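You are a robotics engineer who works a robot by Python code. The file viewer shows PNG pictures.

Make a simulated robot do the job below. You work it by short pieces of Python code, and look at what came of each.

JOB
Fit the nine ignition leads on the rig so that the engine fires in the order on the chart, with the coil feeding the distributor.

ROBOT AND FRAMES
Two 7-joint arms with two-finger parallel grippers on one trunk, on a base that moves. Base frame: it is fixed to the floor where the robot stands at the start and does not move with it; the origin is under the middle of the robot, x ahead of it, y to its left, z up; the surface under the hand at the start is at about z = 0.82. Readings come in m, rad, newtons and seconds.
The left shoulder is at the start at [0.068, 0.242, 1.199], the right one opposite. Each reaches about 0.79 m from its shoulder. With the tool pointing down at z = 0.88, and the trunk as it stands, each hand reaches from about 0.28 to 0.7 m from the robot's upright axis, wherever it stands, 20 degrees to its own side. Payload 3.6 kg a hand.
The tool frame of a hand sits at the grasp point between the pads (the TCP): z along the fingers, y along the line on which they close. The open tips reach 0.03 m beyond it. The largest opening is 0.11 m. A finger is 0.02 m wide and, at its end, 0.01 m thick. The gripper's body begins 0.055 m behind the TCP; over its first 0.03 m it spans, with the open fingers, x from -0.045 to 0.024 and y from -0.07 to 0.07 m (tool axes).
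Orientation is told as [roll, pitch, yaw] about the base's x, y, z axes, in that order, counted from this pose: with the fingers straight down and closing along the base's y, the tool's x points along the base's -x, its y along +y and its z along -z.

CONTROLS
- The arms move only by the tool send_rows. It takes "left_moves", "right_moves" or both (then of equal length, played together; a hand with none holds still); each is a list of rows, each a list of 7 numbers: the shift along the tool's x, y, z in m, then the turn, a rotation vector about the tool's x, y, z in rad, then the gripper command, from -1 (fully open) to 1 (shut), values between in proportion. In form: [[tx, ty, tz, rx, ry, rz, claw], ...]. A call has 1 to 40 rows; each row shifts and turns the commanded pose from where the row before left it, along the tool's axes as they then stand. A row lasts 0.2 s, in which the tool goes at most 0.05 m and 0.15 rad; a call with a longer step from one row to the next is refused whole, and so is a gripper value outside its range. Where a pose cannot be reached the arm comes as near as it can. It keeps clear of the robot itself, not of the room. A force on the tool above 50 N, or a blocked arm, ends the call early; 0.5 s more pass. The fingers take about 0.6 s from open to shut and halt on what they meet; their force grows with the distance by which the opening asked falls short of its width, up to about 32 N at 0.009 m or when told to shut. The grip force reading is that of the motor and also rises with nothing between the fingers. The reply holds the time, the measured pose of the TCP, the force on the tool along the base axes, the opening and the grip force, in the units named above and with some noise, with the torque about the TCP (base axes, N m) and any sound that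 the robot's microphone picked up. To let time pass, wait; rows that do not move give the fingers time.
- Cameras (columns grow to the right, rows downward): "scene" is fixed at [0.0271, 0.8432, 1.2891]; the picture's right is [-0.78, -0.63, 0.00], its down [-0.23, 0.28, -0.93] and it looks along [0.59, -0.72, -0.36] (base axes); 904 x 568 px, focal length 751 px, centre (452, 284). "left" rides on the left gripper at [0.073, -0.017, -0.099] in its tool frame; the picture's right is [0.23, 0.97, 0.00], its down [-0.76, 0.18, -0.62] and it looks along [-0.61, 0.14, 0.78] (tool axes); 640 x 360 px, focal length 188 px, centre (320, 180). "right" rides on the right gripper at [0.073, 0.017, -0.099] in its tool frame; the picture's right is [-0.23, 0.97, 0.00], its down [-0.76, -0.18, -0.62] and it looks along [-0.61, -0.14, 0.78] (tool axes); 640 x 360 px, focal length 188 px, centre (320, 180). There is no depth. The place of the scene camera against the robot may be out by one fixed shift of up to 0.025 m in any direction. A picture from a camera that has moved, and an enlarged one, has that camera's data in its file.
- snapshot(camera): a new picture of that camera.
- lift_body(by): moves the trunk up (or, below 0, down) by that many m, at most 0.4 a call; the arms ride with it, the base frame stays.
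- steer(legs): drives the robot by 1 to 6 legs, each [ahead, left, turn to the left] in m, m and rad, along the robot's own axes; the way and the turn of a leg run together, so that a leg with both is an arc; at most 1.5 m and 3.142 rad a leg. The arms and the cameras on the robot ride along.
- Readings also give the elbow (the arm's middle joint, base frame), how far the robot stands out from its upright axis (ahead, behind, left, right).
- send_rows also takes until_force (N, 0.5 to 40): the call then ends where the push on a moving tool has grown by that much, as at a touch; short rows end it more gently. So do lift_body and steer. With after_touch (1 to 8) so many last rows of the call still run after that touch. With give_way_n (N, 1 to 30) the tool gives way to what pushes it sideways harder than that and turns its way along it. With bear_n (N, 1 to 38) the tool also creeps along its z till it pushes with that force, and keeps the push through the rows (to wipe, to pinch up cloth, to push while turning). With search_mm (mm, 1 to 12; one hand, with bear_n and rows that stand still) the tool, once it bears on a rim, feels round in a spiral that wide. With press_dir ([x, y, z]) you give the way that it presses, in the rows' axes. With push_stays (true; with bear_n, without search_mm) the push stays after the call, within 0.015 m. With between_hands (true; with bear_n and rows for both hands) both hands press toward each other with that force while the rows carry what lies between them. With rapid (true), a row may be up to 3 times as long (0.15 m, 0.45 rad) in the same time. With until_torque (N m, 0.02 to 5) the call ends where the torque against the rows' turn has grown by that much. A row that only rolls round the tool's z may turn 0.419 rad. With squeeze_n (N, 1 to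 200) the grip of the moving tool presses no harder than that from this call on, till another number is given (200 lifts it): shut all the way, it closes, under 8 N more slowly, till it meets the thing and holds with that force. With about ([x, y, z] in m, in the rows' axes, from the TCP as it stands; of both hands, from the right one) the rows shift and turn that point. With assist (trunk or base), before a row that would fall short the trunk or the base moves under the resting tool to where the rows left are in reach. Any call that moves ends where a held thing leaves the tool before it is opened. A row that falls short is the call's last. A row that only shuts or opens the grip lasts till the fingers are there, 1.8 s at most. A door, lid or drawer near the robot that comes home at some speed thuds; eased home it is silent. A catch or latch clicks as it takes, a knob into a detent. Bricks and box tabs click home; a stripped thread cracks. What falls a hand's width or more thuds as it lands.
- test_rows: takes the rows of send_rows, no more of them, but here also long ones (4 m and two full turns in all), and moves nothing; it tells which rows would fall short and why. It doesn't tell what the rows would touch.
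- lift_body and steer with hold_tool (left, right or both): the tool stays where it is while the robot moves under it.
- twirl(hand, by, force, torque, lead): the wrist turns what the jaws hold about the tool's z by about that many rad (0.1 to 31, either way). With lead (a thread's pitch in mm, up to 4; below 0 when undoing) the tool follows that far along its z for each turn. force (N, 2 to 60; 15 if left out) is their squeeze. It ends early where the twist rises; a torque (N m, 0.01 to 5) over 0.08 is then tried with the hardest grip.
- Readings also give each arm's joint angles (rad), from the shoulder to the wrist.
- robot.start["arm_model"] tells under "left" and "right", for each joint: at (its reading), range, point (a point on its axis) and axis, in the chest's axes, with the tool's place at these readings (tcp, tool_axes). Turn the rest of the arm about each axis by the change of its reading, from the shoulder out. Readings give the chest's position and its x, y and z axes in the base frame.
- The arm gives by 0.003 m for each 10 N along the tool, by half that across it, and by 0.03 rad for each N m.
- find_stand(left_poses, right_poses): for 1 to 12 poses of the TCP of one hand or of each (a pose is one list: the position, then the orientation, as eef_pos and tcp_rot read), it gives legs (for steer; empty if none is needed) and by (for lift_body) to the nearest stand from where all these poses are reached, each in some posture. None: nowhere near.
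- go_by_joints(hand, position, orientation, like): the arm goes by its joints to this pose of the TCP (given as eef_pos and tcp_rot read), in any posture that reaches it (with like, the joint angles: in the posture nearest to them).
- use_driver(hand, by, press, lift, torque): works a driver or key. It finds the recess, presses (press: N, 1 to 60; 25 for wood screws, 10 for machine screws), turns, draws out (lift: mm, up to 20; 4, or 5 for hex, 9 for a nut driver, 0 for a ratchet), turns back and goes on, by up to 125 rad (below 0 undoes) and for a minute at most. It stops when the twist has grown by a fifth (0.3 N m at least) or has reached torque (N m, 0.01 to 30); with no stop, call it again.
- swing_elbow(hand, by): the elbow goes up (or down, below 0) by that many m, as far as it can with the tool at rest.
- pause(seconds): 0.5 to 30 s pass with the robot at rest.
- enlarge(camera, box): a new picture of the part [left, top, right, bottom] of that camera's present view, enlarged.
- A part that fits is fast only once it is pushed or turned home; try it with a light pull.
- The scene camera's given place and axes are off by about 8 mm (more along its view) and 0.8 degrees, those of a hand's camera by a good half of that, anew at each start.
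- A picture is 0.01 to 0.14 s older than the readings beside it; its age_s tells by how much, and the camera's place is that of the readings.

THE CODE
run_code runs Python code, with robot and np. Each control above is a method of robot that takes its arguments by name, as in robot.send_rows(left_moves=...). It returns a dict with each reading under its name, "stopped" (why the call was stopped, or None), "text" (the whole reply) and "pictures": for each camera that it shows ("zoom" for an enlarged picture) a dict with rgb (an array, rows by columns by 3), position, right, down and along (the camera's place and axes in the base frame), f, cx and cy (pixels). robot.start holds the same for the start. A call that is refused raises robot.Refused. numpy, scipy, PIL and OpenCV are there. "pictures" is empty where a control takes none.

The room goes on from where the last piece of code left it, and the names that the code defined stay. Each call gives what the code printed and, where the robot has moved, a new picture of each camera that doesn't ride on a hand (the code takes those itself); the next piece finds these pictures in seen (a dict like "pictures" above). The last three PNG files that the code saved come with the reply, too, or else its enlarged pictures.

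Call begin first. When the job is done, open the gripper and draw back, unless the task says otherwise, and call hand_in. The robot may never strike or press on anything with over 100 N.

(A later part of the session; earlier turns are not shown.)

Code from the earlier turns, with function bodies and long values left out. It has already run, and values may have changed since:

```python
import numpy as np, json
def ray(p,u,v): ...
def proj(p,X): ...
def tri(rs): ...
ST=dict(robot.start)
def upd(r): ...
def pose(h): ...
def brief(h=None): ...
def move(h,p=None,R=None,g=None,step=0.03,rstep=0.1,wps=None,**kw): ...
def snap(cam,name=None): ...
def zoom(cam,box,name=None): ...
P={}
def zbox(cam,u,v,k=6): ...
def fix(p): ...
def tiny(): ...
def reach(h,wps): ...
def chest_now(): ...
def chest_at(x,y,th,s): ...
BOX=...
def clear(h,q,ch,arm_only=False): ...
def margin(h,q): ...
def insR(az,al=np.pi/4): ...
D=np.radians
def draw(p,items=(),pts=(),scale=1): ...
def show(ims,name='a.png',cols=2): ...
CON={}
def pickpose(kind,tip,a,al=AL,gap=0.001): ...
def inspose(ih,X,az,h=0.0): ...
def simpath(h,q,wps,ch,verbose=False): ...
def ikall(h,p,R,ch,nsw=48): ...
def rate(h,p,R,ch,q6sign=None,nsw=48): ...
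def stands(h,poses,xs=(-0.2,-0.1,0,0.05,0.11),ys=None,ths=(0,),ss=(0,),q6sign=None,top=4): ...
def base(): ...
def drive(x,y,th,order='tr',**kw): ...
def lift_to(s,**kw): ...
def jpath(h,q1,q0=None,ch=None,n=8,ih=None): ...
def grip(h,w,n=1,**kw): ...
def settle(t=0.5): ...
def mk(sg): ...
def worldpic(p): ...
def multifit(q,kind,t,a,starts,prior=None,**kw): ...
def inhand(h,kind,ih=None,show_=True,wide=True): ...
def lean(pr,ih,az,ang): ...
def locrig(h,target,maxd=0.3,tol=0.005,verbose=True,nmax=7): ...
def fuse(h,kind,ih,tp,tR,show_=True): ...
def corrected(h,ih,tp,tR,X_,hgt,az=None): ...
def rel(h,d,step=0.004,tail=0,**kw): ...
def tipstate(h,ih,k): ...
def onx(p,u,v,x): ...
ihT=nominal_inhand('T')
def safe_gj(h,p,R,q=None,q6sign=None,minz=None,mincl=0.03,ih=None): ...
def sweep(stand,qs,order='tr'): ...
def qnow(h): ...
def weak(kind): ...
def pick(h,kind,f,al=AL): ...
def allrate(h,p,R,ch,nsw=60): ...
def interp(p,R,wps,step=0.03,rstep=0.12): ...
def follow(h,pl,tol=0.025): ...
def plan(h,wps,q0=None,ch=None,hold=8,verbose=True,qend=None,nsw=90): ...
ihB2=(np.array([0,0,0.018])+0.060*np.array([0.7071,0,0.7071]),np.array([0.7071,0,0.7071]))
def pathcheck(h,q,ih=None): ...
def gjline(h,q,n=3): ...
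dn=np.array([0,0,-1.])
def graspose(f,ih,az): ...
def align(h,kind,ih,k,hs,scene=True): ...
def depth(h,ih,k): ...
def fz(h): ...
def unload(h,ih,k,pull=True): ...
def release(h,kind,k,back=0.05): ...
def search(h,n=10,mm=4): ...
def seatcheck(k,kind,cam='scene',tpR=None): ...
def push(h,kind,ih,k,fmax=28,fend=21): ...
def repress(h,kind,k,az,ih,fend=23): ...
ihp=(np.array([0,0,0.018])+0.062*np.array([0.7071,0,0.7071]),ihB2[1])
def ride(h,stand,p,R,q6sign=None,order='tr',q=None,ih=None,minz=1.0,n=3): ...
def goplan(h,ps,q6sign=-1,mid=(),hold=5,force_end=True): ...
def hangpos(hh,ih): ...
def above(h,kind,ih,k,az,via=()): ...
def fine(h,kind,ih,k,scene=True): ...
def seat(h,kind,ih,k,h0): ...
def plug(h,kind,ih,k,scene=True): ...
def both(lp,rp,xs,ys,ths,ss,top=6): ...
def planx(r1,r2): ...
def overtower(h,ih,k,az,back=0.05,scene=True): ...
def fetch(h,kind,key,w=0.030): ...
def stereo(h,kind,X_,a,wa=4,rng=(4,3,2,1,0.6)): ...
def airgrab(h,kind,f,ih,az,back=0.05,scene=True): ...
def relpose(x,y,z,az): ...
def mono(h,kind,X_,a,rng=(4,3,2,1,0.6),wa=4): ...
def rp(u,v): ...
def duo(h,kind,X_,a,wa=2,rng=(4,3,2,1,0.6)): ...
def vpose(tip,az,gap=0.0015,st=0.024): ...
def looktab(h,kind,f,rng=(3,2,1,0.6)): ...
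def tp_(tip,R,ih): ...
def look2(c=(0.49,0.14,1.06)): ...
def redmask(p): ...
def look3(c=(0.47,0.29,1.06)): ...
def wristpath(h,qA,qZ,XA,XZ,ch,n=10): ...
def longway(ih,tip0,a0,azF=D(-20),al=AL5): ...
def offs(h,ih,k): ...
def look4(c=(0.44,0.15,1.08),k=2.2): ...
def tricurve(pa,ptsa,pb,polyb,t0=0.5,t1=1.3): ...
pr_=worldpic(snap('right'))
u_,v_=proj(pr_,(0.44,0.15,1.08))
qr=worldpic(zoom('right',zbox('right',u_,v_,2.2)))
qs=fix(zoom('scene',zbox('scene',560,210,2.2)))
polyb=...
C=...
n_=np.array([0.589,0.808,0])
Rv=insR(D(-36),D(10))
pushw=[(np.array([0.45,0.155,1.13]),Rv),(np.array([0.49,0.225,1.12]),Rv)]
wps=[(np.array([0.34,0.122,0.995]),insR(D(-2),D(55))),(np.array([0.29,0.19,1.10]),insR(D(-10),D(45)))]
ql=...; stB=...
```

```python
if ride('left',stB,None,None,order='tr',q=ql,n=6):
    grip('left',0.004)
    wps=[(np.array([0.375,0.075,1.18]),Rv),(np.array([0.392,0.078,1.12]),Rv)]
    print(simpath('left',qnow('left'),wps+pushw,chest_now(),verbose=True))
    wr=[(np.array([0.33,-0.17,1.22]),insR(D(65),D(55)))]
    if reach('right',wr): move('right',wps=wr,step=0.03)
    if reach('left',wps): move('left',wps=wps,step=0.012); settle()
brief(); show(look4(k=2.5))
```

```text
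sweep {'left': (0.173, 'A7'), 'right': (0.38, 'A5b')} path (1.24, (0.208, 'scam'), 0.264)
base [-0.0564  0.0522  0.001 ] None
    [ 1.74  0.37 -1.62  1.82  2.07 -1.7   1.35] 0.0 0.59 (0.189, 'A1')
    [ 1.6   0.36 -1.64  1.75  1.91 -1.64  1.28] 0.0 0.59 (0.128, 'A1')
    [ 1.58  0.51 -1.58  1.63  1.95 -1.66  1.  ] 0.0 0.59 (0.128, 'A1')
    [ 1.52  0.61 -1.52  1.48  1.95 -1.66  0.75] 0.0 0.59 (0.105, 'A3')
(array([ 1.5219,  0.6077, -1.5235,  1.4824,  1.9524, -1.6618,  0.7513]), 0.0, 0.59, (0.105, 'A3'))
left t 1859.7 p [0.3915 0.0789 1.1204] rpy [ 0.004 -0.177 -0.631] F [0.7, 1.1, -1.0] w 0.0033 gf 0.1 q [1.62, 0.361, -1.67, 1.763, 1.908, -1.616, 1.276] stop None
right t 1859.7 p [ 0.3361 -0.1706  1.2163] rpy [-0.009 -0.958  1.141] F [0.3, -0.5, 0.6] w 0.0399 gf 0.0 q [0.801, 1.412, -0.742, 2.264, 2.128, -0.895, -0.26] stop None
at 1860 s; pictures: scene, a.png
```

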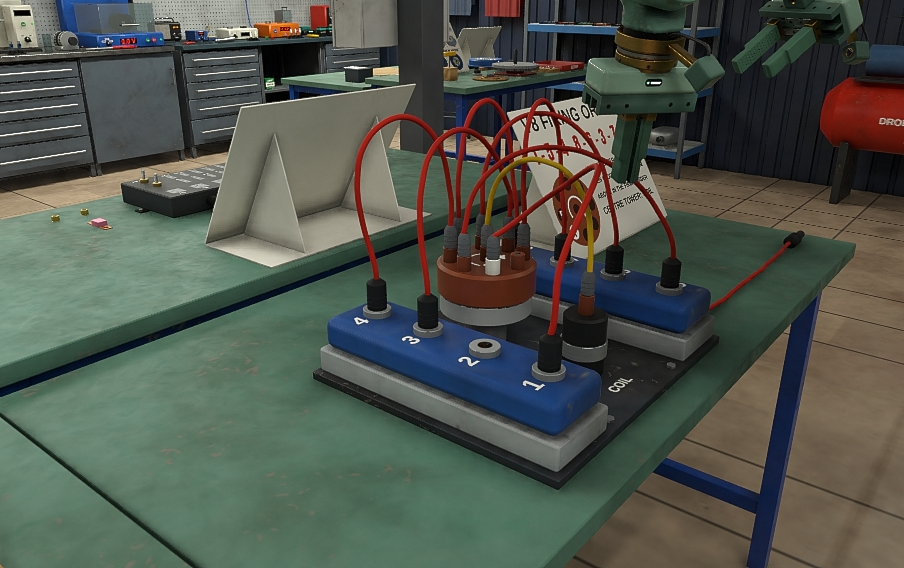

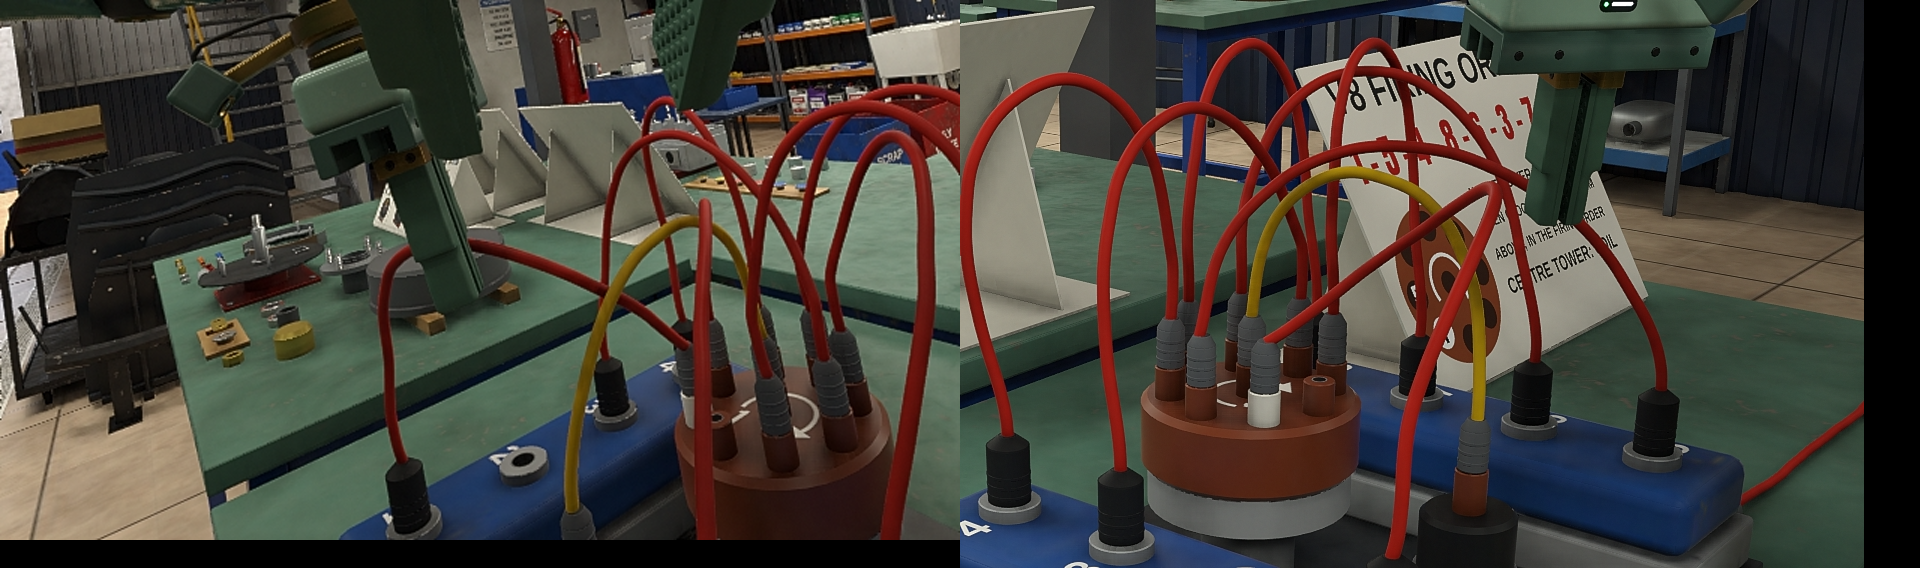

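```python
ims=[]
def sc2(): return draw(fix(zoom('scene',zbox('scene',500,200,2.2))))[:, 130:770]
for w in [(np.array([0.44,0.15,1.13]),Rv),(np.array([0.475,0.205,1.125]),Rv),(np.array([0.495,0.24,1.115]),Rv)]:
    r=move('left',wps=[w],step=0.006,until_force=3); settle(1); ims.append(sc2()); print(ST['left_contact_force'])
    if r['stopped']: break
show(ims,cols=3)
```

```text
[-0.7, -0.8, -0.2]
[-0.2, 0.6, -0.5]
[-0.2, -1.6, -1.2]
at 1872 s; pictures: scene, a.png
```

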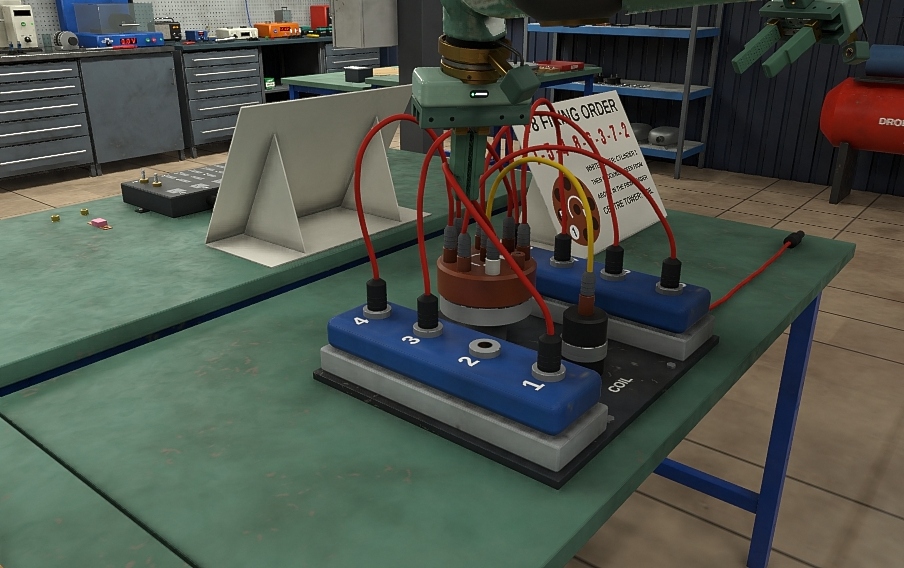

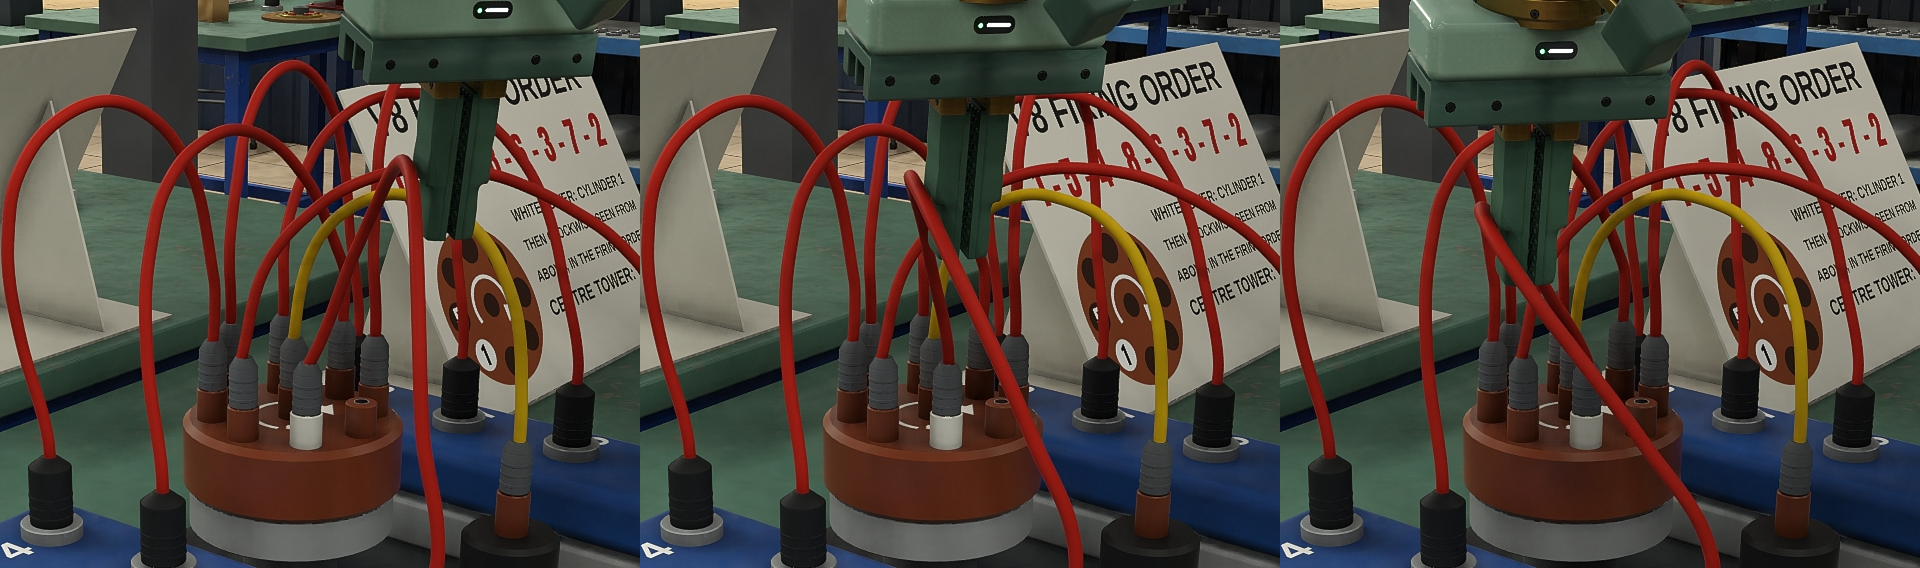

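```python
move('left',wps=[(np.array([0.44,0.15,1.13]),Rv),(np.array([0.392,0.078,1.125]),Rv),(np.array([0.37,0.07,1.22]),Rv)],step=0.01); settle(2); a1=sc2()
fB=(P['w1']-[0,0,0.04],dn); azs=[-25,-45,-65,-85,-100]
ps=[graspose(fB,ihp,D(a)) for a in azs]
pre=(ps[0][0]-0.06*ps[0][1][:,2],ps[0][1])
bx=BOX.pop('A1'); bb=BOX.pop('b1')
o=stands('left',[pre,ps[0],ps[2],ps[4]],xs=(-0.2,-0.15,-0.1,-0.05),ys=(0.05,0.15,0.25),ths=(0,-15),ss=(0.05,0.14),q6sign=-1,top=5)
BOX['A1']=bx; BOX['b1']=bb
show([a1])
```

```text
1.03 (-0.15, 0.25, -15, 0.14) (array([ 0.5,  0.6, -1. ,  2. ,  0.5, -1.4,  1.3]), 0.84, 0.158) (array([ 0.9,  0.6, -1.5,  1.7,  0.5, -1.2,  1.6]), 0.97, 0.182) (array([ 0.5,  0.5, -0.7,  1.5,  1.2, -1. , -0.1]), 0.88, 0.178) (array([ 0.8,  0.4, -0.8,  1.1,  1.9, -1.4, -0.9]), 0.83, 0.181)
0.94 (-0.2, 0.25, -15, 0.05) (array([ 0.6,  0.4, -0.6,  2. ,  0.8, -1.8,  1.1]), 0.72, 0.193) (array([ 1.1,  0.6, -1.4,  1.8,  0.8, -1.3,  1.5]), 1.03, 0.18) (array([ 0.8,  0.6, -0.9,  1.6,  1.4, -1.1,  0.1]), 1.04, 0.175) (array([ 1. ,  0.5, -0.8,  1.1,  2. , -1.5, -0.7]), 0.85, 0.168)
0.93 (-0.1, 0.15, 0, 0.14) (array([ 0.3,  0.5, -0.8,  2. ,  0.6, -1.4,  0.9]), 0.71, 0.223) (array([ 0.9,  0.6, -1.6,  1.8,  0.5, -1. ,  1.5]), 1.0, 0.18) (array([ 0.7,  0.6, -1. ,  1.6,  1.4, -0.9, -0.3]), 0.91, 0.181) (array([ 0.8,  0.4, -0.9,  1.1,  2. , -1.5, -1. ]), 0.77, 0.173)
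0.87 (-0.15, 0.25, 0, 0.05) (array([ 1.3,  0.4, -1.6,  2. ,  0.9, -1.5,  1.7]), 0.82, 0.151) (array([ 1.2,  0.3, -1.6,  1.7,  0.8, -1.3,  1.5]), 0.73, 0.18) (array([ 1.2,  0.4, -1.4,  1.5,  1.4, -0.8,  0.1]), 0.84, 0.149) (array([ 1.2,  0.2, -1.3,  1. ,  2.2, -1.3, -0.8]), 0.65, 0.18)
0.86 (-0.1, 0.05, 0, 0.14) (array([ 0.1,  0.6, -0.4,  2.1,  0.8, -1.2,  0.5]), 0.65, 0.237) (array([ 0.3,  0.6, -0.7,  1.8,  0.7, -1. ,  0.6]), 1.01, 0.191) (array([ 0.5,  0.7, -0.7,  1.5,  1.7, -1. , -0.6]), 1.05, 0.187) (array([ 0.7,  0.4, -0.4,  1. ,  1.9, -1.9, -1. ]), 0.78, 0.152)
at 1881 s; pictures: scene, a.png
```

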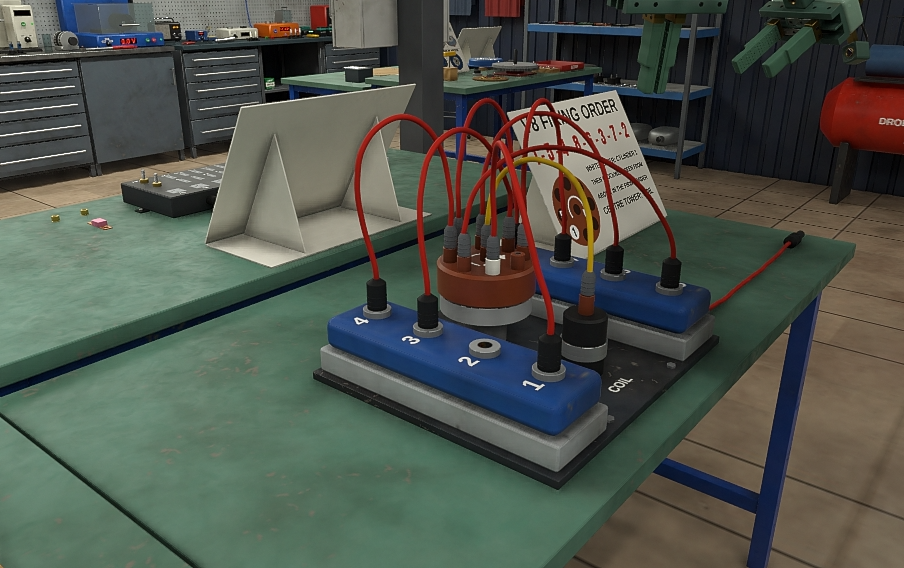

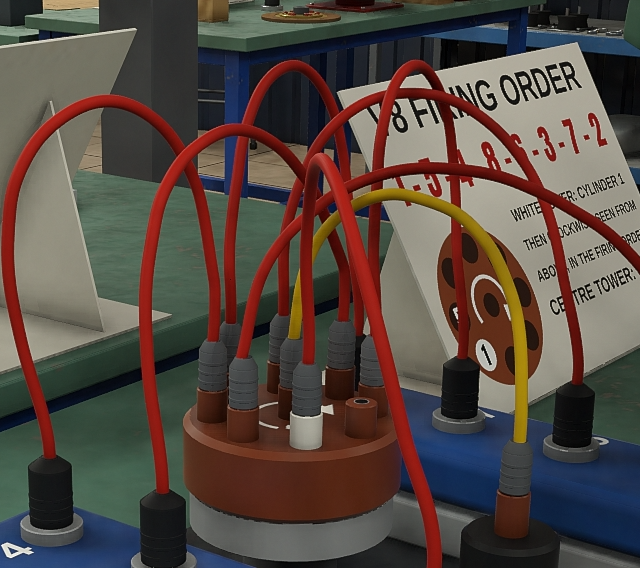

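```python
BOX['A1']=((0.385,0.10,0.8),(0.56,0.235,1.16))
settle(8)
show([seatcheck('t1','T'),seatcheck('w1','B'),seatcheck('w3','B'),seatcheck('w4','B'),seatcheck('t5','T'),sc2()[100:460,150:510]],cols=3)
```

```text
t1 scene gap mm -0.34 quality 0.86
w1 scene gap mm -0.17 quality 0.83
w3 scene gap mm 0.71 quality 0.98
w4 scene gap mm -0.02 quality 1.0
t5 scene gap mm 0.06 quality 0.97
at 1889 s; pictures: scene, a.png
```

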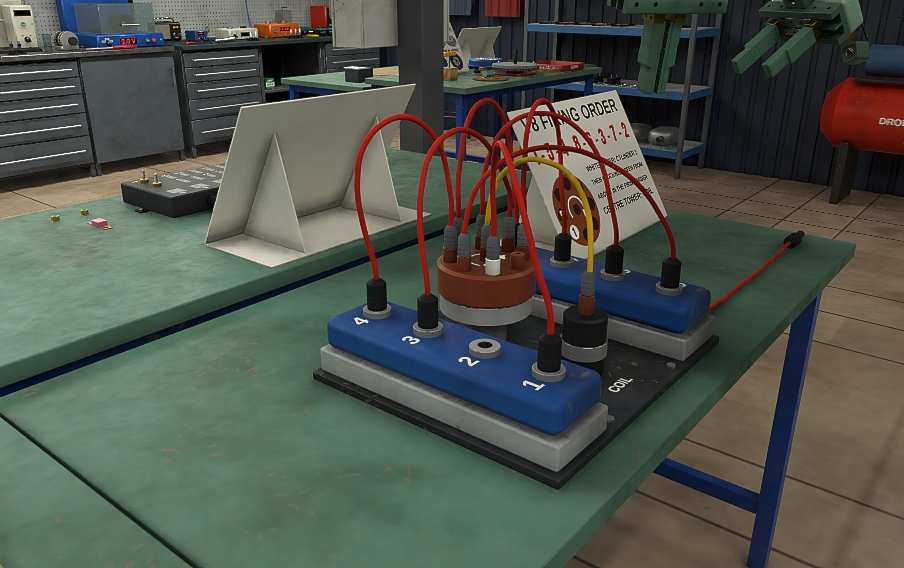

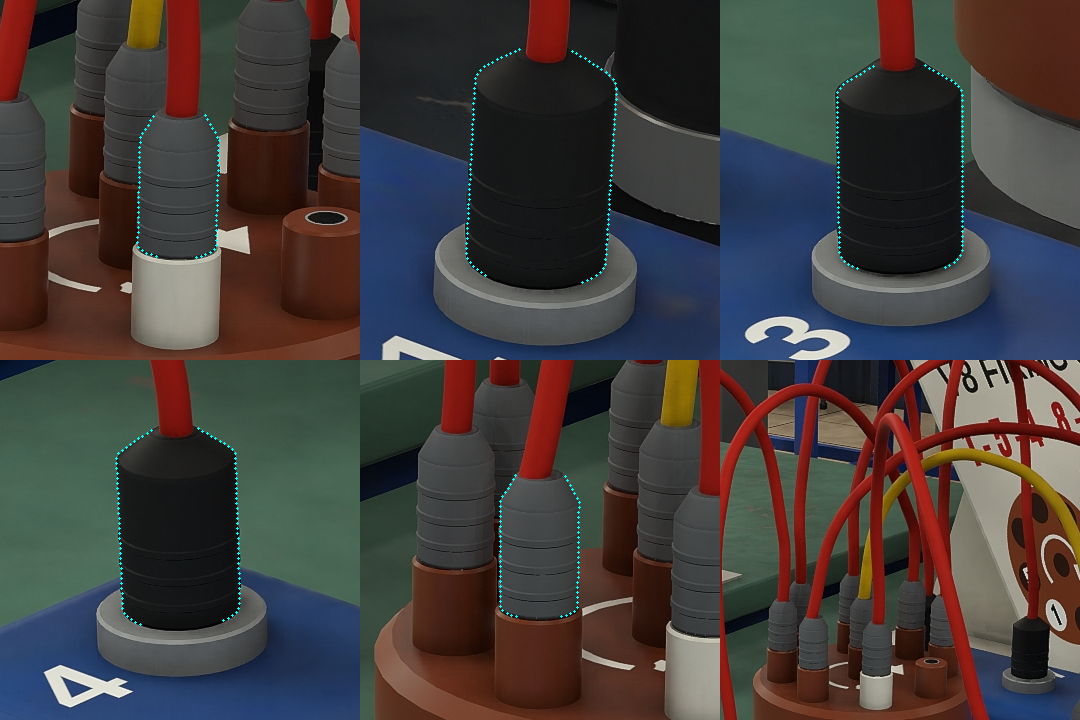

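```python
rel('right',[-0.05,-0.06,0.08],step=0.03)
az3=D(-77); pg,Rg=graspose((P['w3']-[0,0,0.04],dn),ihp,az3)
st3=(0.02,0.15,0); ch3=chest_at(0.02,0.15,0,0.14)
hi=(np.array([0.51,0.38,1.25]),Rg)
rel('left',[0,0.03,0.08],step=0.03)
r=rate('left',*hi,ch3,-1); print(r)
print(simpath('left',r[1],[(pg-0.09*Rg[:,2]+[0,0.02,0],Rg),(pg,Rg)],ch3,verbose=True))
if ride('left',st3,None,None,order='tr',q=r[1],n=3):
    grip('left',0.036)
    wps=[(pg-0.09*Rg[:,2]+[0,0.02,0],Rg)]
    if reach('left',wps):
        move('left',wps=wps,step=0.015); settle()
        repress('left','B','w3',az3,ihp,fend=24); settle()
brief('left'); show([draw(snap('left'))])
```

```text
(0.75, array([ 0.9554,  0.7552, -0.3966,  1.6974,  2.3163, -2.0171,  0.0291]), 0.55, 0.183, array([0.2596, 0.5974, 1.2176]))
    [ 0.59  0.41 -0.35  1.39  1.74 -1.7  -0.55] 0.0 0.62 (0.145, 'A3')
    [ 0.62  0.19 -0.41  1.14  1.51 -1.49 -0.72] 0.0 0.59 (0.061, 'A3')
(array([ 0.6194,  0.1893, -0.4105,  1.143 ,  1.5098, -1.4945, -0.7244]), 0.0, 0.59, (0.061, 'A3'))
sweep {'left': (0.142, 'A1'), 'right': (0.189, 'A6b')} path (1.228, (0.14, 'A1'), 0.276)
posture differs [ 1.11  0.92 -0.71  1.69  2.35 -1.72 -0.16] [ 0.96  0.76 -0.4   1.7   2.32 -2.02  0.03]
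base [ 0.0229  0.1497 -0.002 ] None
  locrig ['w2'] d [ 1.3 -0.7  0.7 -0.3 -0.1  0.4] maxres 0.0
tip-hole [ -0.2  -1.8 -42.1] F [0.8, 0.9, 0.1] T [0.05, -0.01, 0.03] w 0.0229
tip-hole [ -0.1  -1.9 -42.1] F [-1.8, 1.2, 2.9] T [0.03, 0.1, 0.0] w 0.0225
tip-hole [ -0.1  -0.5 -40.6] F [-3.0, 1.4, 9.8] T [-0.07, 0.14, -0.05] w 0.0225
tip-hole [  0.   -0.6 -40.7] F [-1.0, 1.3, 16.5] T [-0.01, 0.16, 0.02] w 0.0225
tip-hole [ -0.1  -0.5 -40.7] F [-2.9, 0.7, 20.4] T [0.03, 0.23, 0.03] w 0.0224
tip-hole [  0.3  -0.7 -40.7] F [-6.3, 3.4, 28.1] T [0.07, 0.28, 0.03] w 0.0224
tip-hole [  0.1  -0.6 -40.7] F [0.6, -1.6, 0.3] T [-0.16, -0.06, 0.04] w 0.0224
left t 1917.5 p [0.5484 0.2718 0.9805] rpy [ 0.003 -0.786 -1.347] F [0.5, -0.5, -0.3] w 0.0403 gf 0.0 q [0.73, 0.496, -0.777, 1.319, 1.78, -1.288, -0.642] stop None
at 1917 s; pictures: scene, a.png
```

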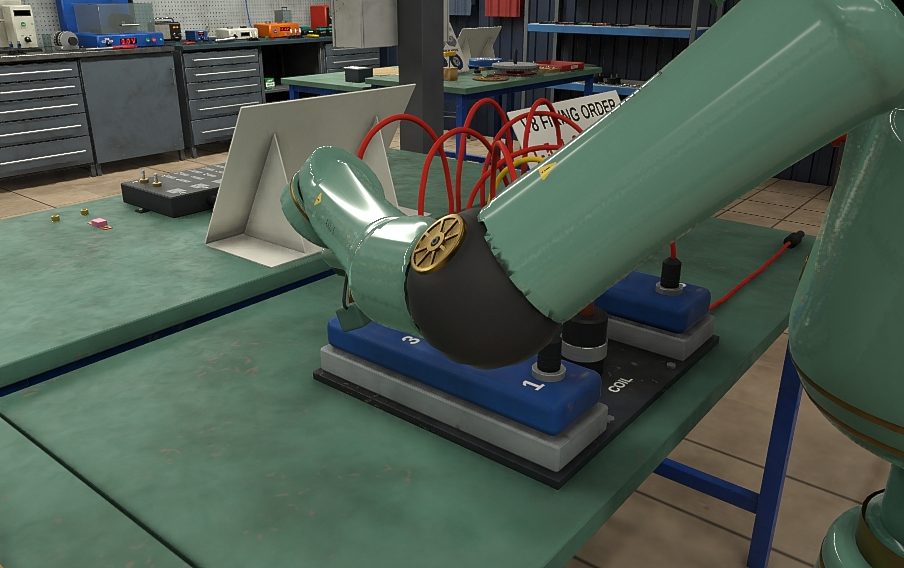

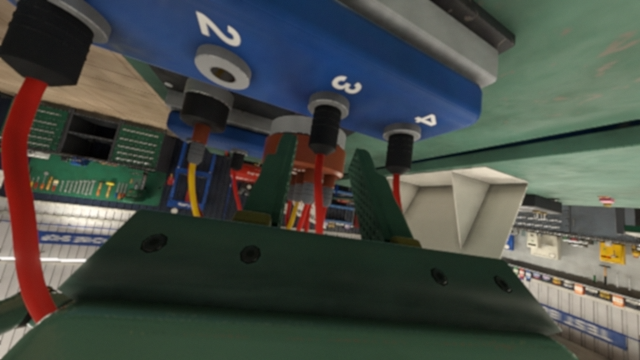

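```python
p0,Rc=pose('left'); wps=[(p0-0.06*Rc[:,2],Rc),(np.array([0.47,0.38,1.15]),Rc),(np.array([0.42,0.38,1.33]),insR(D(-55)))]
if reach('left',wps): move('left',wps=wps,step=0.02)
r=upd(robot.swing_elbow(hand='left',by=0.1)); settle()
im=seatcheck('w3','B')
pp,Rp=pickpose('T',*CON['gT'])
o=stands('right',[(pp+[0,0,0.18],Rp),(pp,Rp)],xs=(-0.1,-0.05,0.0),ys=(-0.1,0.0),ths=(0,),ss=(0.05,0.1),q6sign=1,top=4)
print('final plugs')
for azl,azr in[(-85,-20),(-95,-20)]:
    both([inspose(ihB2,P['w2'],D(azl),-0.04)],[inspose(ihT,P['t2'],D(azr),-0.016),inspose(ihT,[0.42,0.09,1.12],D(10))],xs=(-0.15,-0.1,-0.05,0,0.05),ys=(0.1,0.2,0.29),ths=(-30,-15,0),ss=(0.05,0.12),top=5)
brief(); show([im,seatcheck('w4','B')])
```

```text
w3 scene gap mm -0.02 quality 0.98
1.05 (-0.1, 0.0, 0, 0.05) (array([ 1.3,  1. , -1.3,  1.6, -1.4,  1.4, -1.6]), 1.28, 0.272) (array([ 1.1,  0.8, -1.5,  1.2, -1.2,  1.1, -1.9]), 1.02, 0.152)
1.05 (-0.05, 0.0, 0, 0.1) (array([ 1. ,  1.1, -1.2,  1.7, -1.5,  1.2, -1.6]), 1.2, 0.277) (array([ 0.9,  0.8, -1.5,  1.2, -1.2,  1. , -2. ]), 1.01, 0.159)
1.04 (-0.1, -0.1, 0, 0.05) (array([ 1.4,  0.9, -1.5,  1.7, -1.4,  1.1, -1.3]), 1.1, 0.291) (array([ 1. ,  0.7, -1.3,  1.3, -1.5,  1. , -1.6]), 1.02, 0.14)
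1.04 (-0.1, -0.1, 0, 0.1) (array([ 1.2,  0.8, -1.4,  1.6, -1.5,  1.1, -1.4]), 1.11, 0.288) (array([ 1. ,  0.6, -1.6,  1.1, -1.2,  0.9, -1.9]), 0.86, 0.156)
final plugs
(0.26, (-0.1, 0.29, -15, 0.12), [(1.03, 0.87, 0.142), (0.26, 0.27, 0.026), (1.04, 0.88, 0.195)])
(0.25, (-0.15, 0.29, -15, 0.05), [(1.03, 0.88, 0.14), (0.25, 0.21, 0.026), (1.04, 0.93, 0.192)])
(0.25, (-0.1, 0.29, 0, 0.12), [(0.44, 0.3, 0.117), (0.25, 0.57, 0.021), (0.68, 0.48, 0.185)])
(0.25, (-0.05, 0.29, -15, 0.12), [(1.04, 0.91, 0.15), (0.25, 0.26, 0.025), (0.77, 0.57, 0.19)])
(0.24, (0, 0.29, -30, 0.12), [(1.03, 0.88, 0.14), (0.24, 0.23, 0.024), (0.85, 0.64, 0.196)])
(0.26, (-0.1, 0.29, -15, 0.12), [(0.96, 0.75, 0.134), (0.26, 0.27, 0.026), (1.04, 0.88, 0.195)])
(0.25, (-0.15, 0.29, -15, 0.05), [(0.9, 0.7, 0.131), (0.25, 0.21, 0.026), (1.04, 0.93, 0.192)])
(0.25, (-0.05, 0.29, -15, 0.12), [(1.04, 0.92, 0.149), (0.25, 0.26, 0.025), (0.77, 0.57, 0.19)])
(0.24, (0, 0.29, -30, 0.12), [(1.04, 1.01, 0.14), (0.24, 0.23, 0.024), (0.85, 0.64, 0.196)])
(0.23, (-0.05, 0.29, -30, 0.12), [(1.05, 1.13, 0.149), (0.23, 0.2, 0.023), (0.98, 0.75, 0.199)])
left t 1924.6 p [0.424  0.3792 1.3321] rpy [ 0.006 -0.78  -0.964] F [0.4, 0.7, 0.2] w 0.0403 gf 0.0 q [2.381, 1.309, -1.951, 2.183, 2.314, -1.147, 0.209] stop None
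right t 1924.6 p [ 0.3608 -0.1282  1.2989] rpy [-0.009 -0.959  1.141] F [-0.8, 0.8, 0.0] w 0.0399 gf 0.0 q [0.906, 1.789, -0.688, 2.29, 2.684, -0.983, -0.539] stop None
w4 scene gap mm -0.04 quality 1.0
at 1925 s; pictures: scene, a.png
```

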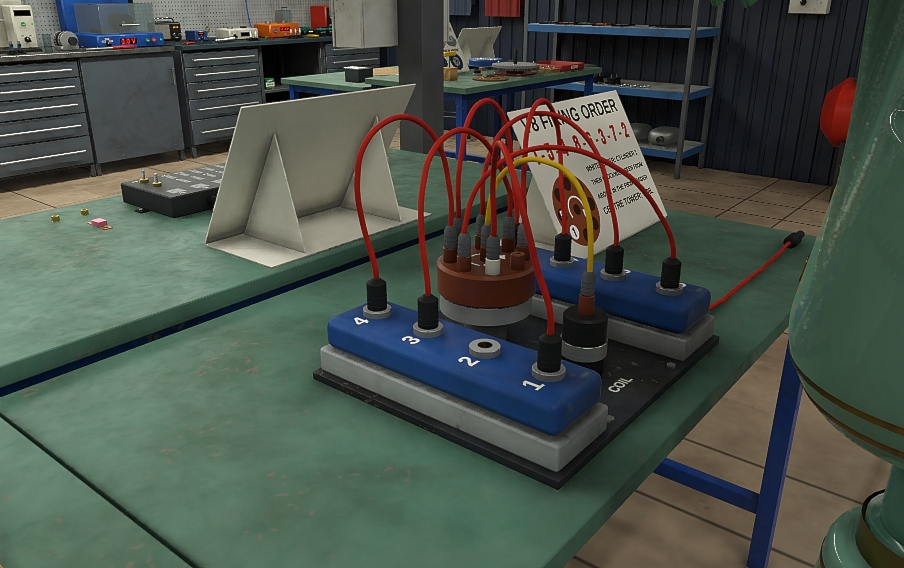

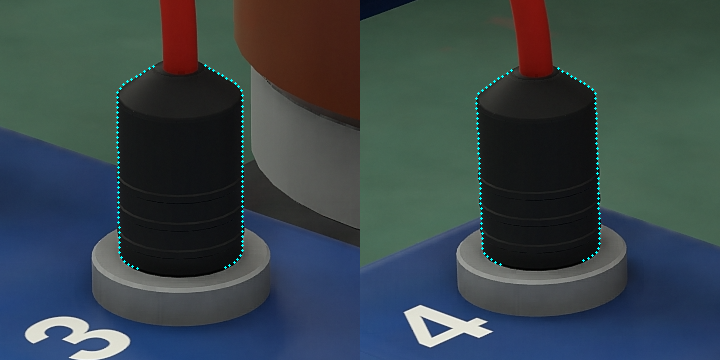

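```python
stG=(-0.07,-0.05,0)
lift_to(0.25); drive(*stG)
r=rate('right',pp+[0,0,0.33],Rp,chest_now(),1); print(r); qh=r[1]
pc=pathcheck('right',qh); print(pc); ihR=None
if pc[1][0]>0.08 and pc[2]>0.08 and gjline('right',qh,4):
    lift_to(0.10); brief()
    ihR=fetch('right','T','gT',0.030); print(ihR); brief('right')
```

```text
lift 0.25 None
base [-0.0625 -0.0397  0.007 ] None
(1.05, array([ 1.0826,  0.9508, -1.3093,  1.6048, -1.4677,  1.2086, -1.5244]), 1.21, 0.332, array([ 0.1463, -0.518 ,  1.3624]))
(1.158, (0.171, 'A6b'), 0.444)
lift 0.1 None
left t 1939.0 p [0.334  0.1897 1.2926] rpy [ 0.007 -0.781 -0.959] F [1.0, -0.5, -0.2] w 0.0403 gf 0.1 q [1.4, 1.278, -0.82, 2.222, 2.257, -1.477, 0.45] stop None
right t 1939.0 p [ 0.3889 -0.2384  1.0315] rpy [ 0.002  0.784 -1.565] F [0.5, -0.9, -0.5] w 0.0399 gf 0.0 q [0.995, 0.981, -1.133, 1.702, -1.585, 1.265, -1.47] stop None
(array([ 0.7653,  0.7259, -1.1876,  1.218 , -1.5052,  1.1002, -1.8602]), 0.0001, 0.87, (0.104, 'table'))
T tip [ 0.3894 -0.1898  0.8285] axis [-0.002  1.    -0.   ] n 121 inl 0.91 med 0.005
T tip [ 0.3901 -0.1899  0.8281] axis [-0.007  1.    -0.015] n 122 inl 0.94 med 0.015
  >> stopped in row 7 (right hand): the force on the tool changed by as much as was asked; the commanded pose now lies on the row's line, as far along as the tool got
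corner z 0.8197 F [-0.5, 0.4, 1.0]
width 0.0144
T tip [0.0179 0.0004 0.0479] axis [0.713 0.006 0.701] n 60 inl 1.0 med 0.015
  quality 0.93
  in-hand angle 45.5 grasp pt [-0.0049  0.0002  0.0255]
(array([0.0179, 0.0004, 0.0479]), array([0.7132, 0.0065, 0.701 ]))
right t 1949.7 p [ 0.3892 -0.2363  0.8641] rpy [ 0.004  0.782 -1.565] F [-0.3, -0.4, -0.4] w 0.0144 gf 31.9 q [0.773, 0.757, -1.18, 1.286, -1.531, 1.101, -1.805] stop None
at 1950 s; pictures: scene, a.png
```

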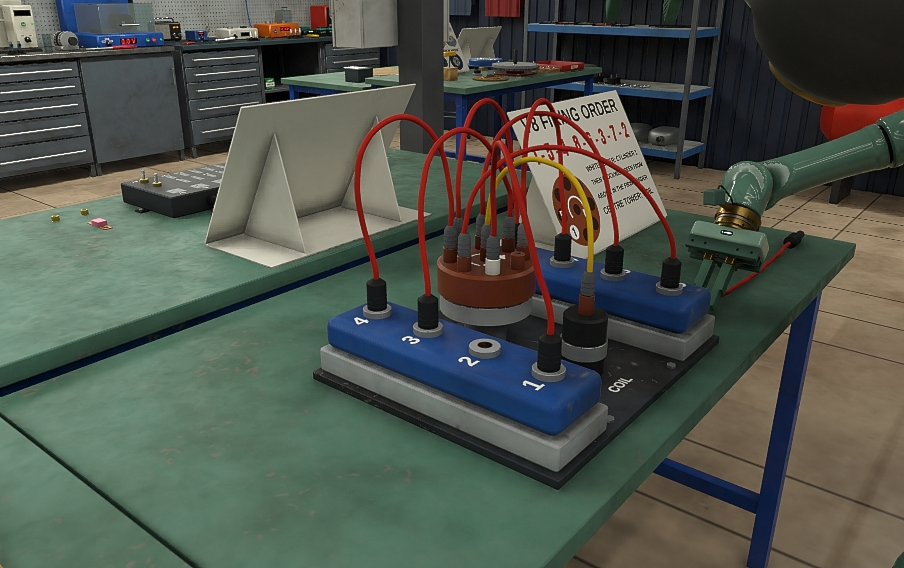

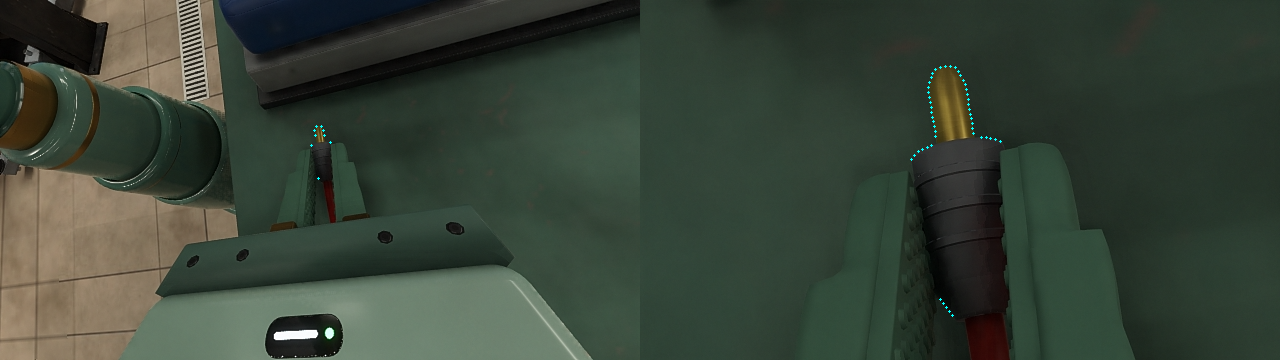

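```python
p0,Rc=pose('right')
move('right',p0+[0.0,-0.06,0.20],Rc,step=0.015)
lift_to(0.30)
p0,Rc=pose('right'); wps=[(p0+[0.0,0,0.19],Rc)]
if reach('right',wps): move('right',wps=wps,step=0.015)
settle(1); brief()
for st in[(-0.1,0.29,-10),(-0.1,0.29,-5),(-0.07,0.29,-5),(-0.1,0.25,-5),(-0.12,0.29,-8)]:
    ch=chest_at(st[0],st[1],D(st[2]),0.12)
    a=rate('left',*inspose(ihB2,P['w2'],D(-85),-0.04),ch,-1); b=rate('right',*inspose(ihR,P['t2'],D(-26),-0.016),ch,-1)
    print(st,a[1].round(2),a[2:4],b[1].round(2),b[2:4])
    for azh,azl,ang in[(0,90,45),(15,100,45)]:
        ps=lean(inspose(ihR,[0.44,0.14,1.43],D(azh)),ihR,D(azl),D(ang)); r=rate('right',*ps,ch,-1); print('     ',azh,azl,ang,ps[1][:,2].round(2),None if r is None else (r[1].round(2),r[2]))
tiny()
```

```text
lift 0.3 None
left t 1960.6 p [0.3354 0.1896 1.4931] rpy [ 0.006 -0.781 -0.958] F [-0.4, -0.4, 0.1] w 0.0403 gf 0.1 q [1.302, 1.208, -0.787, 2.149, 2.234, -1.524, 0.442] stop None
right t 1960.6 p [ 0.3889 -0.2987  1.452 ] rpy [ 0.004  0.783 -1.565] F [-0.5, -0.1, -0.2] w 0.0144 gf 31.7 q [1.358, 1.03, -0.983, 1.59, -1.609, 1.855, -1.529] stop None
(-0.1, 0.29, -10) [ 1.07  0.34 -1.33  0.98  2.03 -0.91 -0.8 ] (0.74, 0.138) [ 0.73 -0.18 -0.37  1.1  -0.02 -1.4   1.15] (0.23, 0.022)
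      0 90 45 [ 0.71 -0.5  -0.49] (array([ 2.27,  0.05, -1.62,  1.36,  1.96, -2.27,  1.43]), 0.45)
      15 100 45 [ 0.78 -0.32 -0.54] (array([ 2.3 ,  0.18, -1.62,  1.51,  1.89, -2.  ,  1.14]), 0.58)
(-0.1, 0.29, -5) [ 1.15  0.18 -1.47  0.79  2.22 -0.91 -0.94] (0.58, 0.13) [ 0.67 -0.09 -0.34  1.24  0.03 -1.48  1.17] (0.31, 0.02)
      0 90 45 [ 0.71 -0.5  -0.49] (array([ 2.35,  0.14, -1.74,  1.46,  2.04, -2.24,  1.49]), 0.54)
      15 100 45 [ 0.78 -0.32 -0.54] (array([ 2.31,  0.28, -1.62,  1.59,  1.93, -2.1 ,  1.23]), 0.66)
(-0.07, 0.29, -5) [ 1.15  0.29 -1.54  1.03  2.11 -0.79 -0.81] (0.69, 0.141) [ 0.58 -0.04 -0.38  1.41  0.08 -1.58  1.21] (0.36, 0.018)
      0 90 45 [ 0.71 -0.5  -0.49] (array([ 2.4 ,  0.17, -1.72,  1.58,  2.14, -2.32,  1.61]), 0.54)
      15 100 45 [ 0.78 -0.32 -0.54] (array([ 2.34,  0.31, -1.6 ,  1.7 ,  2.02, -2.17,  1.34]), 0.62)
(-0.1, 0.25, -5) [ 1.08  0.29 -1.32  0.89  2.11 -1.   -0.9 ] (0.69, 0.128) [ 0.69 -0.15 -0.39  1.18 -0.02 -1.5   1.25] (0.25, 0.018)
      0 90 45 [ 0.71 -0.5  -0.49] (array([ 2.27,  0.03, -1.62,  1.35,  2.05, -2.41,  1.57]), 0.43)
      15 100 45 [ 0.78 -0.32 -0.54] (array([ 2.31,  0.16, -1.61,  1.5 ,  1.96, -2.13,  1.27]), 0.56)
(-0.12, 0.29, -8) [ 1.15  0.2  -1.42  0.72  2.24 -0.95 -0.98] (0.52, 0.127) [ 0.78 -0.17 -0.32  1.02 -0.05 -1.35  1.13] (0.23, 0.022)
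      0 90 45 [ 0.71 -0.5  -0.49] (array([ 2.17,  0.06, -1.52,  1.31,  1.88, -2.37,  1.43]), 0.46)
      15 100 45 [ 0.78 -0.32 -0.54] (array([ 2.28,  0.19, -1.63,  1.46,  1.85, -1.99,  1.1 ]), 0.59)
at 1961 s; pictures: scene, z.png
```

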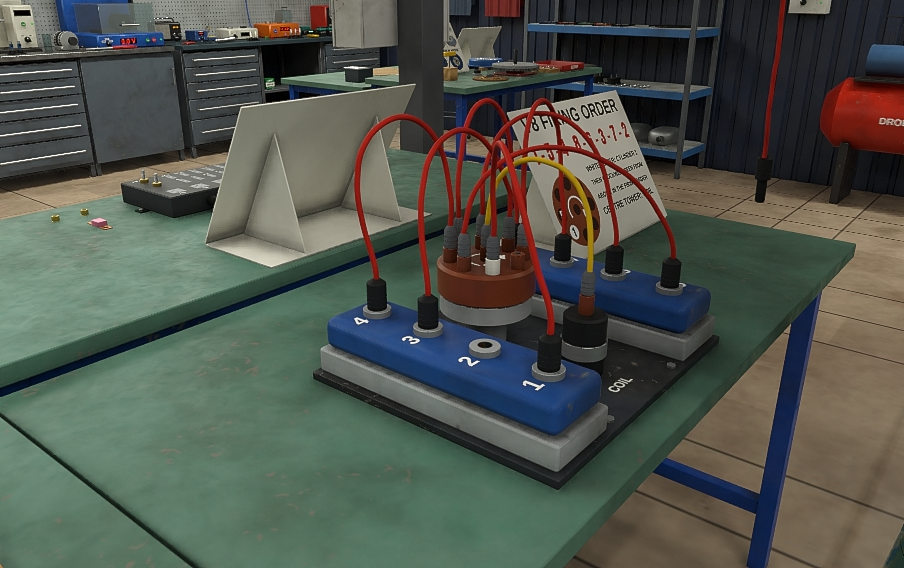

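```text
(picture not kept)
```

```python
stF=(-0.07,0.28,-5); chFh=chest_at(stF[0],stF[1],D(stF[2]),0.30)
ps=lean(inspose(ihR,[0.45,0.17,1.65],D(15)),ihR,D(100),D(45)); r=rate('right',*ps,chFh,-1); qg=r[1]; print(r)
jpath('right',qg,ih=ihR)
ok=ride('right',stF,None,None,order='tr',q=qg,ih=ihR,n=6)
if ok: settle(4); brief(); show([draw(snap('right')),draw(snap('left'))])
```

```text
(0.74, array([ 2.3368,  0.1392, -1.6131,  1.4008,  2.0123, -2.1146,  1.1735]), 0.54, 0.502, array([0.1605, 0.0028, 1.7154]))
   [ 0.389 -0.298  1.453] z [ 0.    0.7  -0.71] (0.382, 'A7') tip [ 0.39  -0.252  1.431] [0. 1. 0.]
   [ 0.42  -0.209  1.545] z [ 0.1   0.92 -0.37] (0.375, 'A7') tip [ 0.427 -0.158  1.544] [0.12 0.91 0.41]
   [ 0.441 -0.148  1.653] z [0.18 0.98 0.04] (0.406, 'A7') tip [ 0.455 -0.102  1.672] [0.33 0.62 0.71]
   [ 0.468 -0.115  1.743] z [0.34 0.88 0.34] (0.446, 'A7') tip [ 0.494 -0.082  1.771] [0.64 0.27 0.72]
   [ 0.501 -0.097  1.789] z [0.59 0.69 0.42] (0.484, 'A7') tip [ 0.542 -0.076  1.812] [ 0.91 -0.01  0.42]
   [ 0.527 -0.079  1.786] z [0.82 0.51 0.25] (0.494, 'A7') tip [ 0.576 -0.068  1.792] [ 0.98 -0.18 -0.06]
   [ 0.524 -0.066  1.748] z [ 0.95  0.31 -0.07] (0.488, 'A7') tip [ 0.573 -0.065  1.734] [ 0.81 -0.33 -0.49]
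   [ 0.488 -0.066  1.706] z [ 0.92  0.05 -0.38] (0.481, 'A7') tip [ 0.529 -0.077  1.677] [ 0.5  -0.5  -0.71]
   [ 0.432 -0.078  1.687] z [ 0.81 -0.25 -0.53] (0.489, 'A7') tip [ 0.462 -0.103  1.653] [ 0.19 -0.68 -0.71]
sweep {'right': (0.476, 'A1'), 'left': (0.056, 'scam')} path (1.431, (0.372, 'A7'), 0.212)
posture differs [ 2.26  0.43 -1.77  1.46  0.74 -0.64  0.57] [ 2.01  0.44 -1.4   1.46  0.81 -0.79  0.27]
posture differs [ 2.4   0.27 -1.84  1.44  1.53 -1.2   0.76] [ 2.17  0.29 -1.51  1.43  1.41 -1.45  0.72]
base [-0.0703  0.2796 -0.092 ] None
left t 1982.3 p [0.3502 0.4734 1.4914] rpy [ 0.006 -0.78  -1.057] F [-0.2, 0.6, 0.4] w 0.0403 gf 0.1 q [1.288, 1.204, -0.77, 2.15, 2.234, -1.531, 0.447] stop None
right t 1982.3 p [0.4192 0.198  1.685 ] rpy [-0.926 -0.473  0.835] F [0.2, -0.3, -0.8] w 0.0144 gf 32.3 q [2.361, 0.134, -1.644, 1.398, 2.026, -2.087, 1.161] stop None
at 1983 s; pictures: scene, a.png
```

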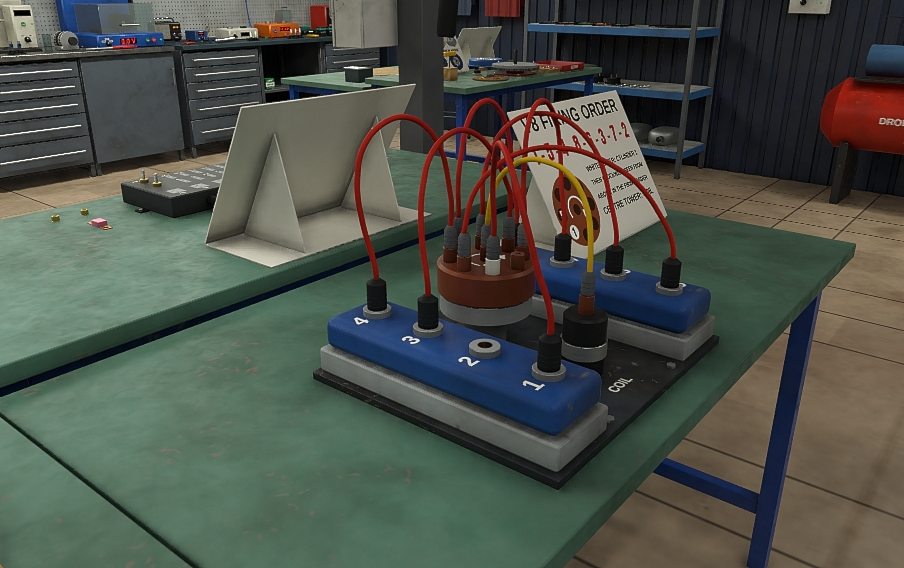

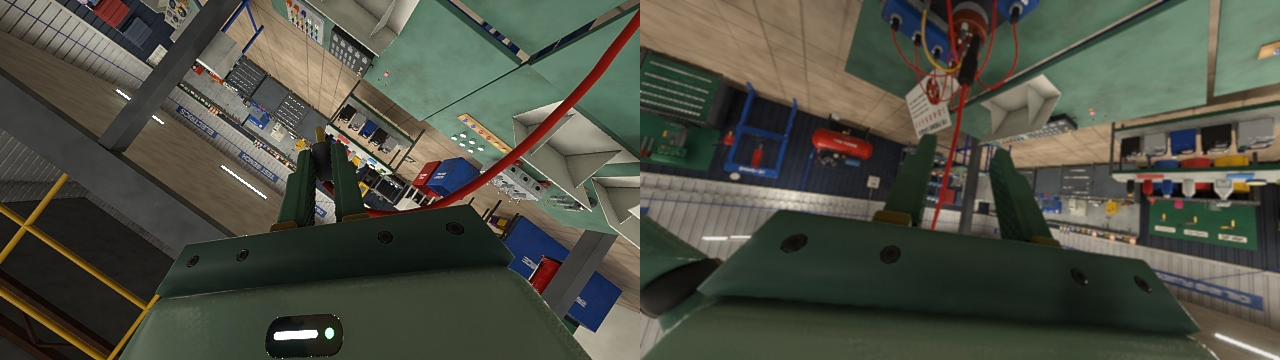

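```python
ps_=fix(snap('scene')); pl_=worldpic(snap('left'))
X,e=tri([ray(ps_,447,36),ray(pl_,331,40)]); print(X,e, ST.get('left_elbow'))
chF=chest_at(*base(),0.12)
azg=D(-80); u=np.array([np.cos(azg),np.sin(azg),0])
tgt=np.array([0.46,0.31,1.03])
pg,Rg=graspose((tgt,dn),ihB2,azg)
Q,E=ikall('left',pg-0.09*u,Rg,chF,24)
for q,el in zip(Q,E):
    if q[5]<0: print(q.round(2),round(margin('left',q),2),el.round(2),clear('left',q,chF),clear('left',q,chest_now()))
tiny()
```

```text
[0.427  0.3473 1.2561] [0.0038, 0.0038] [0.1336, 0.7924, 1.4854]
[ 1.68  0.95 -1.91  1.73  2.37 -0.77 -0.71] 0.49 [0.22 0.73 1.32] (0.069, 'scam') (0.129, 'scam')
[ 1.94  0.85 -2.29  1.73  2.71 -0.6  -1.02] 0.15 [0.23 0.72 1.37] (0.088, 'scam') (0.171, 'scam')
[ 2.07 -0.38  2.5   1.73 -0.89 -1.71 -2.03] 0.02 [0.26 0.39 1.43] (0.172, 'A1') (0.278, 'A1')
[ 0.61  0.05  0.16  1.73  1.98 -2.68  0.15] 0.18 [0.18 0.52 1.07] (0.172, 'A1') (0.195, 'scam')
[ 0.6   0.25 -0.02  1.73  1.91 -2.33  0.  ] 0.53 [0.18 0.58 1.08] (0.164, 'ltab') (0.15, 'scam')
[ 0.62  0.44 -0.21  1.73  1.91 -2.03 -0.09] 0.79 [0.18 0.63 1.09] (0.139, 'scam') (0.105, 'scam')
[ 0.69  0.62 -0.42  1.73  1.93 -1.75 -0.18] 0.79 [0.18 0.67 1.13] (0.095, 'scam') (0.07, 'scam')
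[ 0.82  0.78 -0.68  1.73  1.98 -1.48 -0.27] 0.79 [0.19 0.71 1.17] (0.062, 'scam') (0.048, 'scam')
[ 1.04  0.91 -1.03  1.73  2.05 -1.23 -0.37] 0.79 [0.2  0.73 1.22] (0.053, 'scam') (0.052, 'scam')
[ 1.35  0.97 -1.45  1.73  2.18 -0.99 -0.51] 0.69 [0.21 0.74 1.27] (0.057, 'scam') (0.084, 'scam')
at 1983 s; pictures: z.png
```

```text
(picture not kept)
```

```python
b=base(); drive(-0.04,0.17,np.degrees(b[2])); 
rel('right',[0.0,0.075,0.0],step=0.005)
chF=chest_at(*base(),0.12)
r=rate('left',pg-0.09*u+[0,0,0.05],Rg,chF,-1); print(r); ql=r[1]
Q,E=ikall('left',pg-0.09*u+[0,0,0.05],Rg,chF,24)
for q,el in zip(Q,E):
    if q[5]<0 and margin('left',q)>0.3: print(q.round(2),round(margin('left',q),2),el.round(2),clear('left',q,chF),clear('left',q,chest_now()))
print(clear('left',qnow('left'),chF)); brief(); tiny()
```

```text
base [-0.0368  0.1758 -0.092 ] None
(0.73, array([ 0.6759,  1.0322, -0.4138,  1.8195,  2.2638, -1.6469, -0.3074]), 0.6, 0.076, array([0.1706, 0.6624, 1.1976]))
[ 1.83  1.26 -1.93  1.82  2.55 -1.05 -0.77] 0.32 [0.17 0.69 1.34] (0.057, 'scam') (0.132, 'scam')
[ 0.57  0.54  0.1   1.82  2.33 -2.46  0.15] 0.41 [0.2  0.56 1.1 ] (0.183, 'A1') (0.172, 'scam')
[ 0.56  0.74 -0.07  1.82  2.25 -2.09 -0.06] 0.61 [0.18 0.61 1.13] (0.139, 'scam') (0.123, 'scam')
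[ 0.61  0.94 -0.28  1.82  2.25 -1.79 -0.23] 0.61 [0.17 0.65 1.17] (0.093, 'scam') (0.084, 'scam')
[ 0.78  1.12 -0.59  1.82  2.29 -1.51 -0.39] 0.57 [0.17 0.67 1.22] (0.066, 'scam') (0.069, 'scam')
[ 1.18  1.25 -1.13  1.82  2.39 -1.26 -0.56] 0.48 [0.17 0.69 1.28] (0.055, 'scam') (0.088, 'scam')
(0.068, 'scam')
left t 1988.8 p [0.3793 0.3674 1.4909] rpy [ 0.006 -0.78  -1.057] F [-0.3, -0.4, -0.1] w 0.0403 gf 0.0 q [1.288, 1.204, -0.77, 2.15, 2.234, -1.531, 0.447] stop None
right t 1988.8 p [0.4485 0.1671 1.6852] rpy [-0.927 -0.474  0.834] F [0.5, 0.5, 0.2] w 0.0144 gf 32.1 q [2.37, -0.106, -1.642, 1.157, 2.058, -2.1, 1.166] stop None
at 1989 s; pictures: scene, z.png
```

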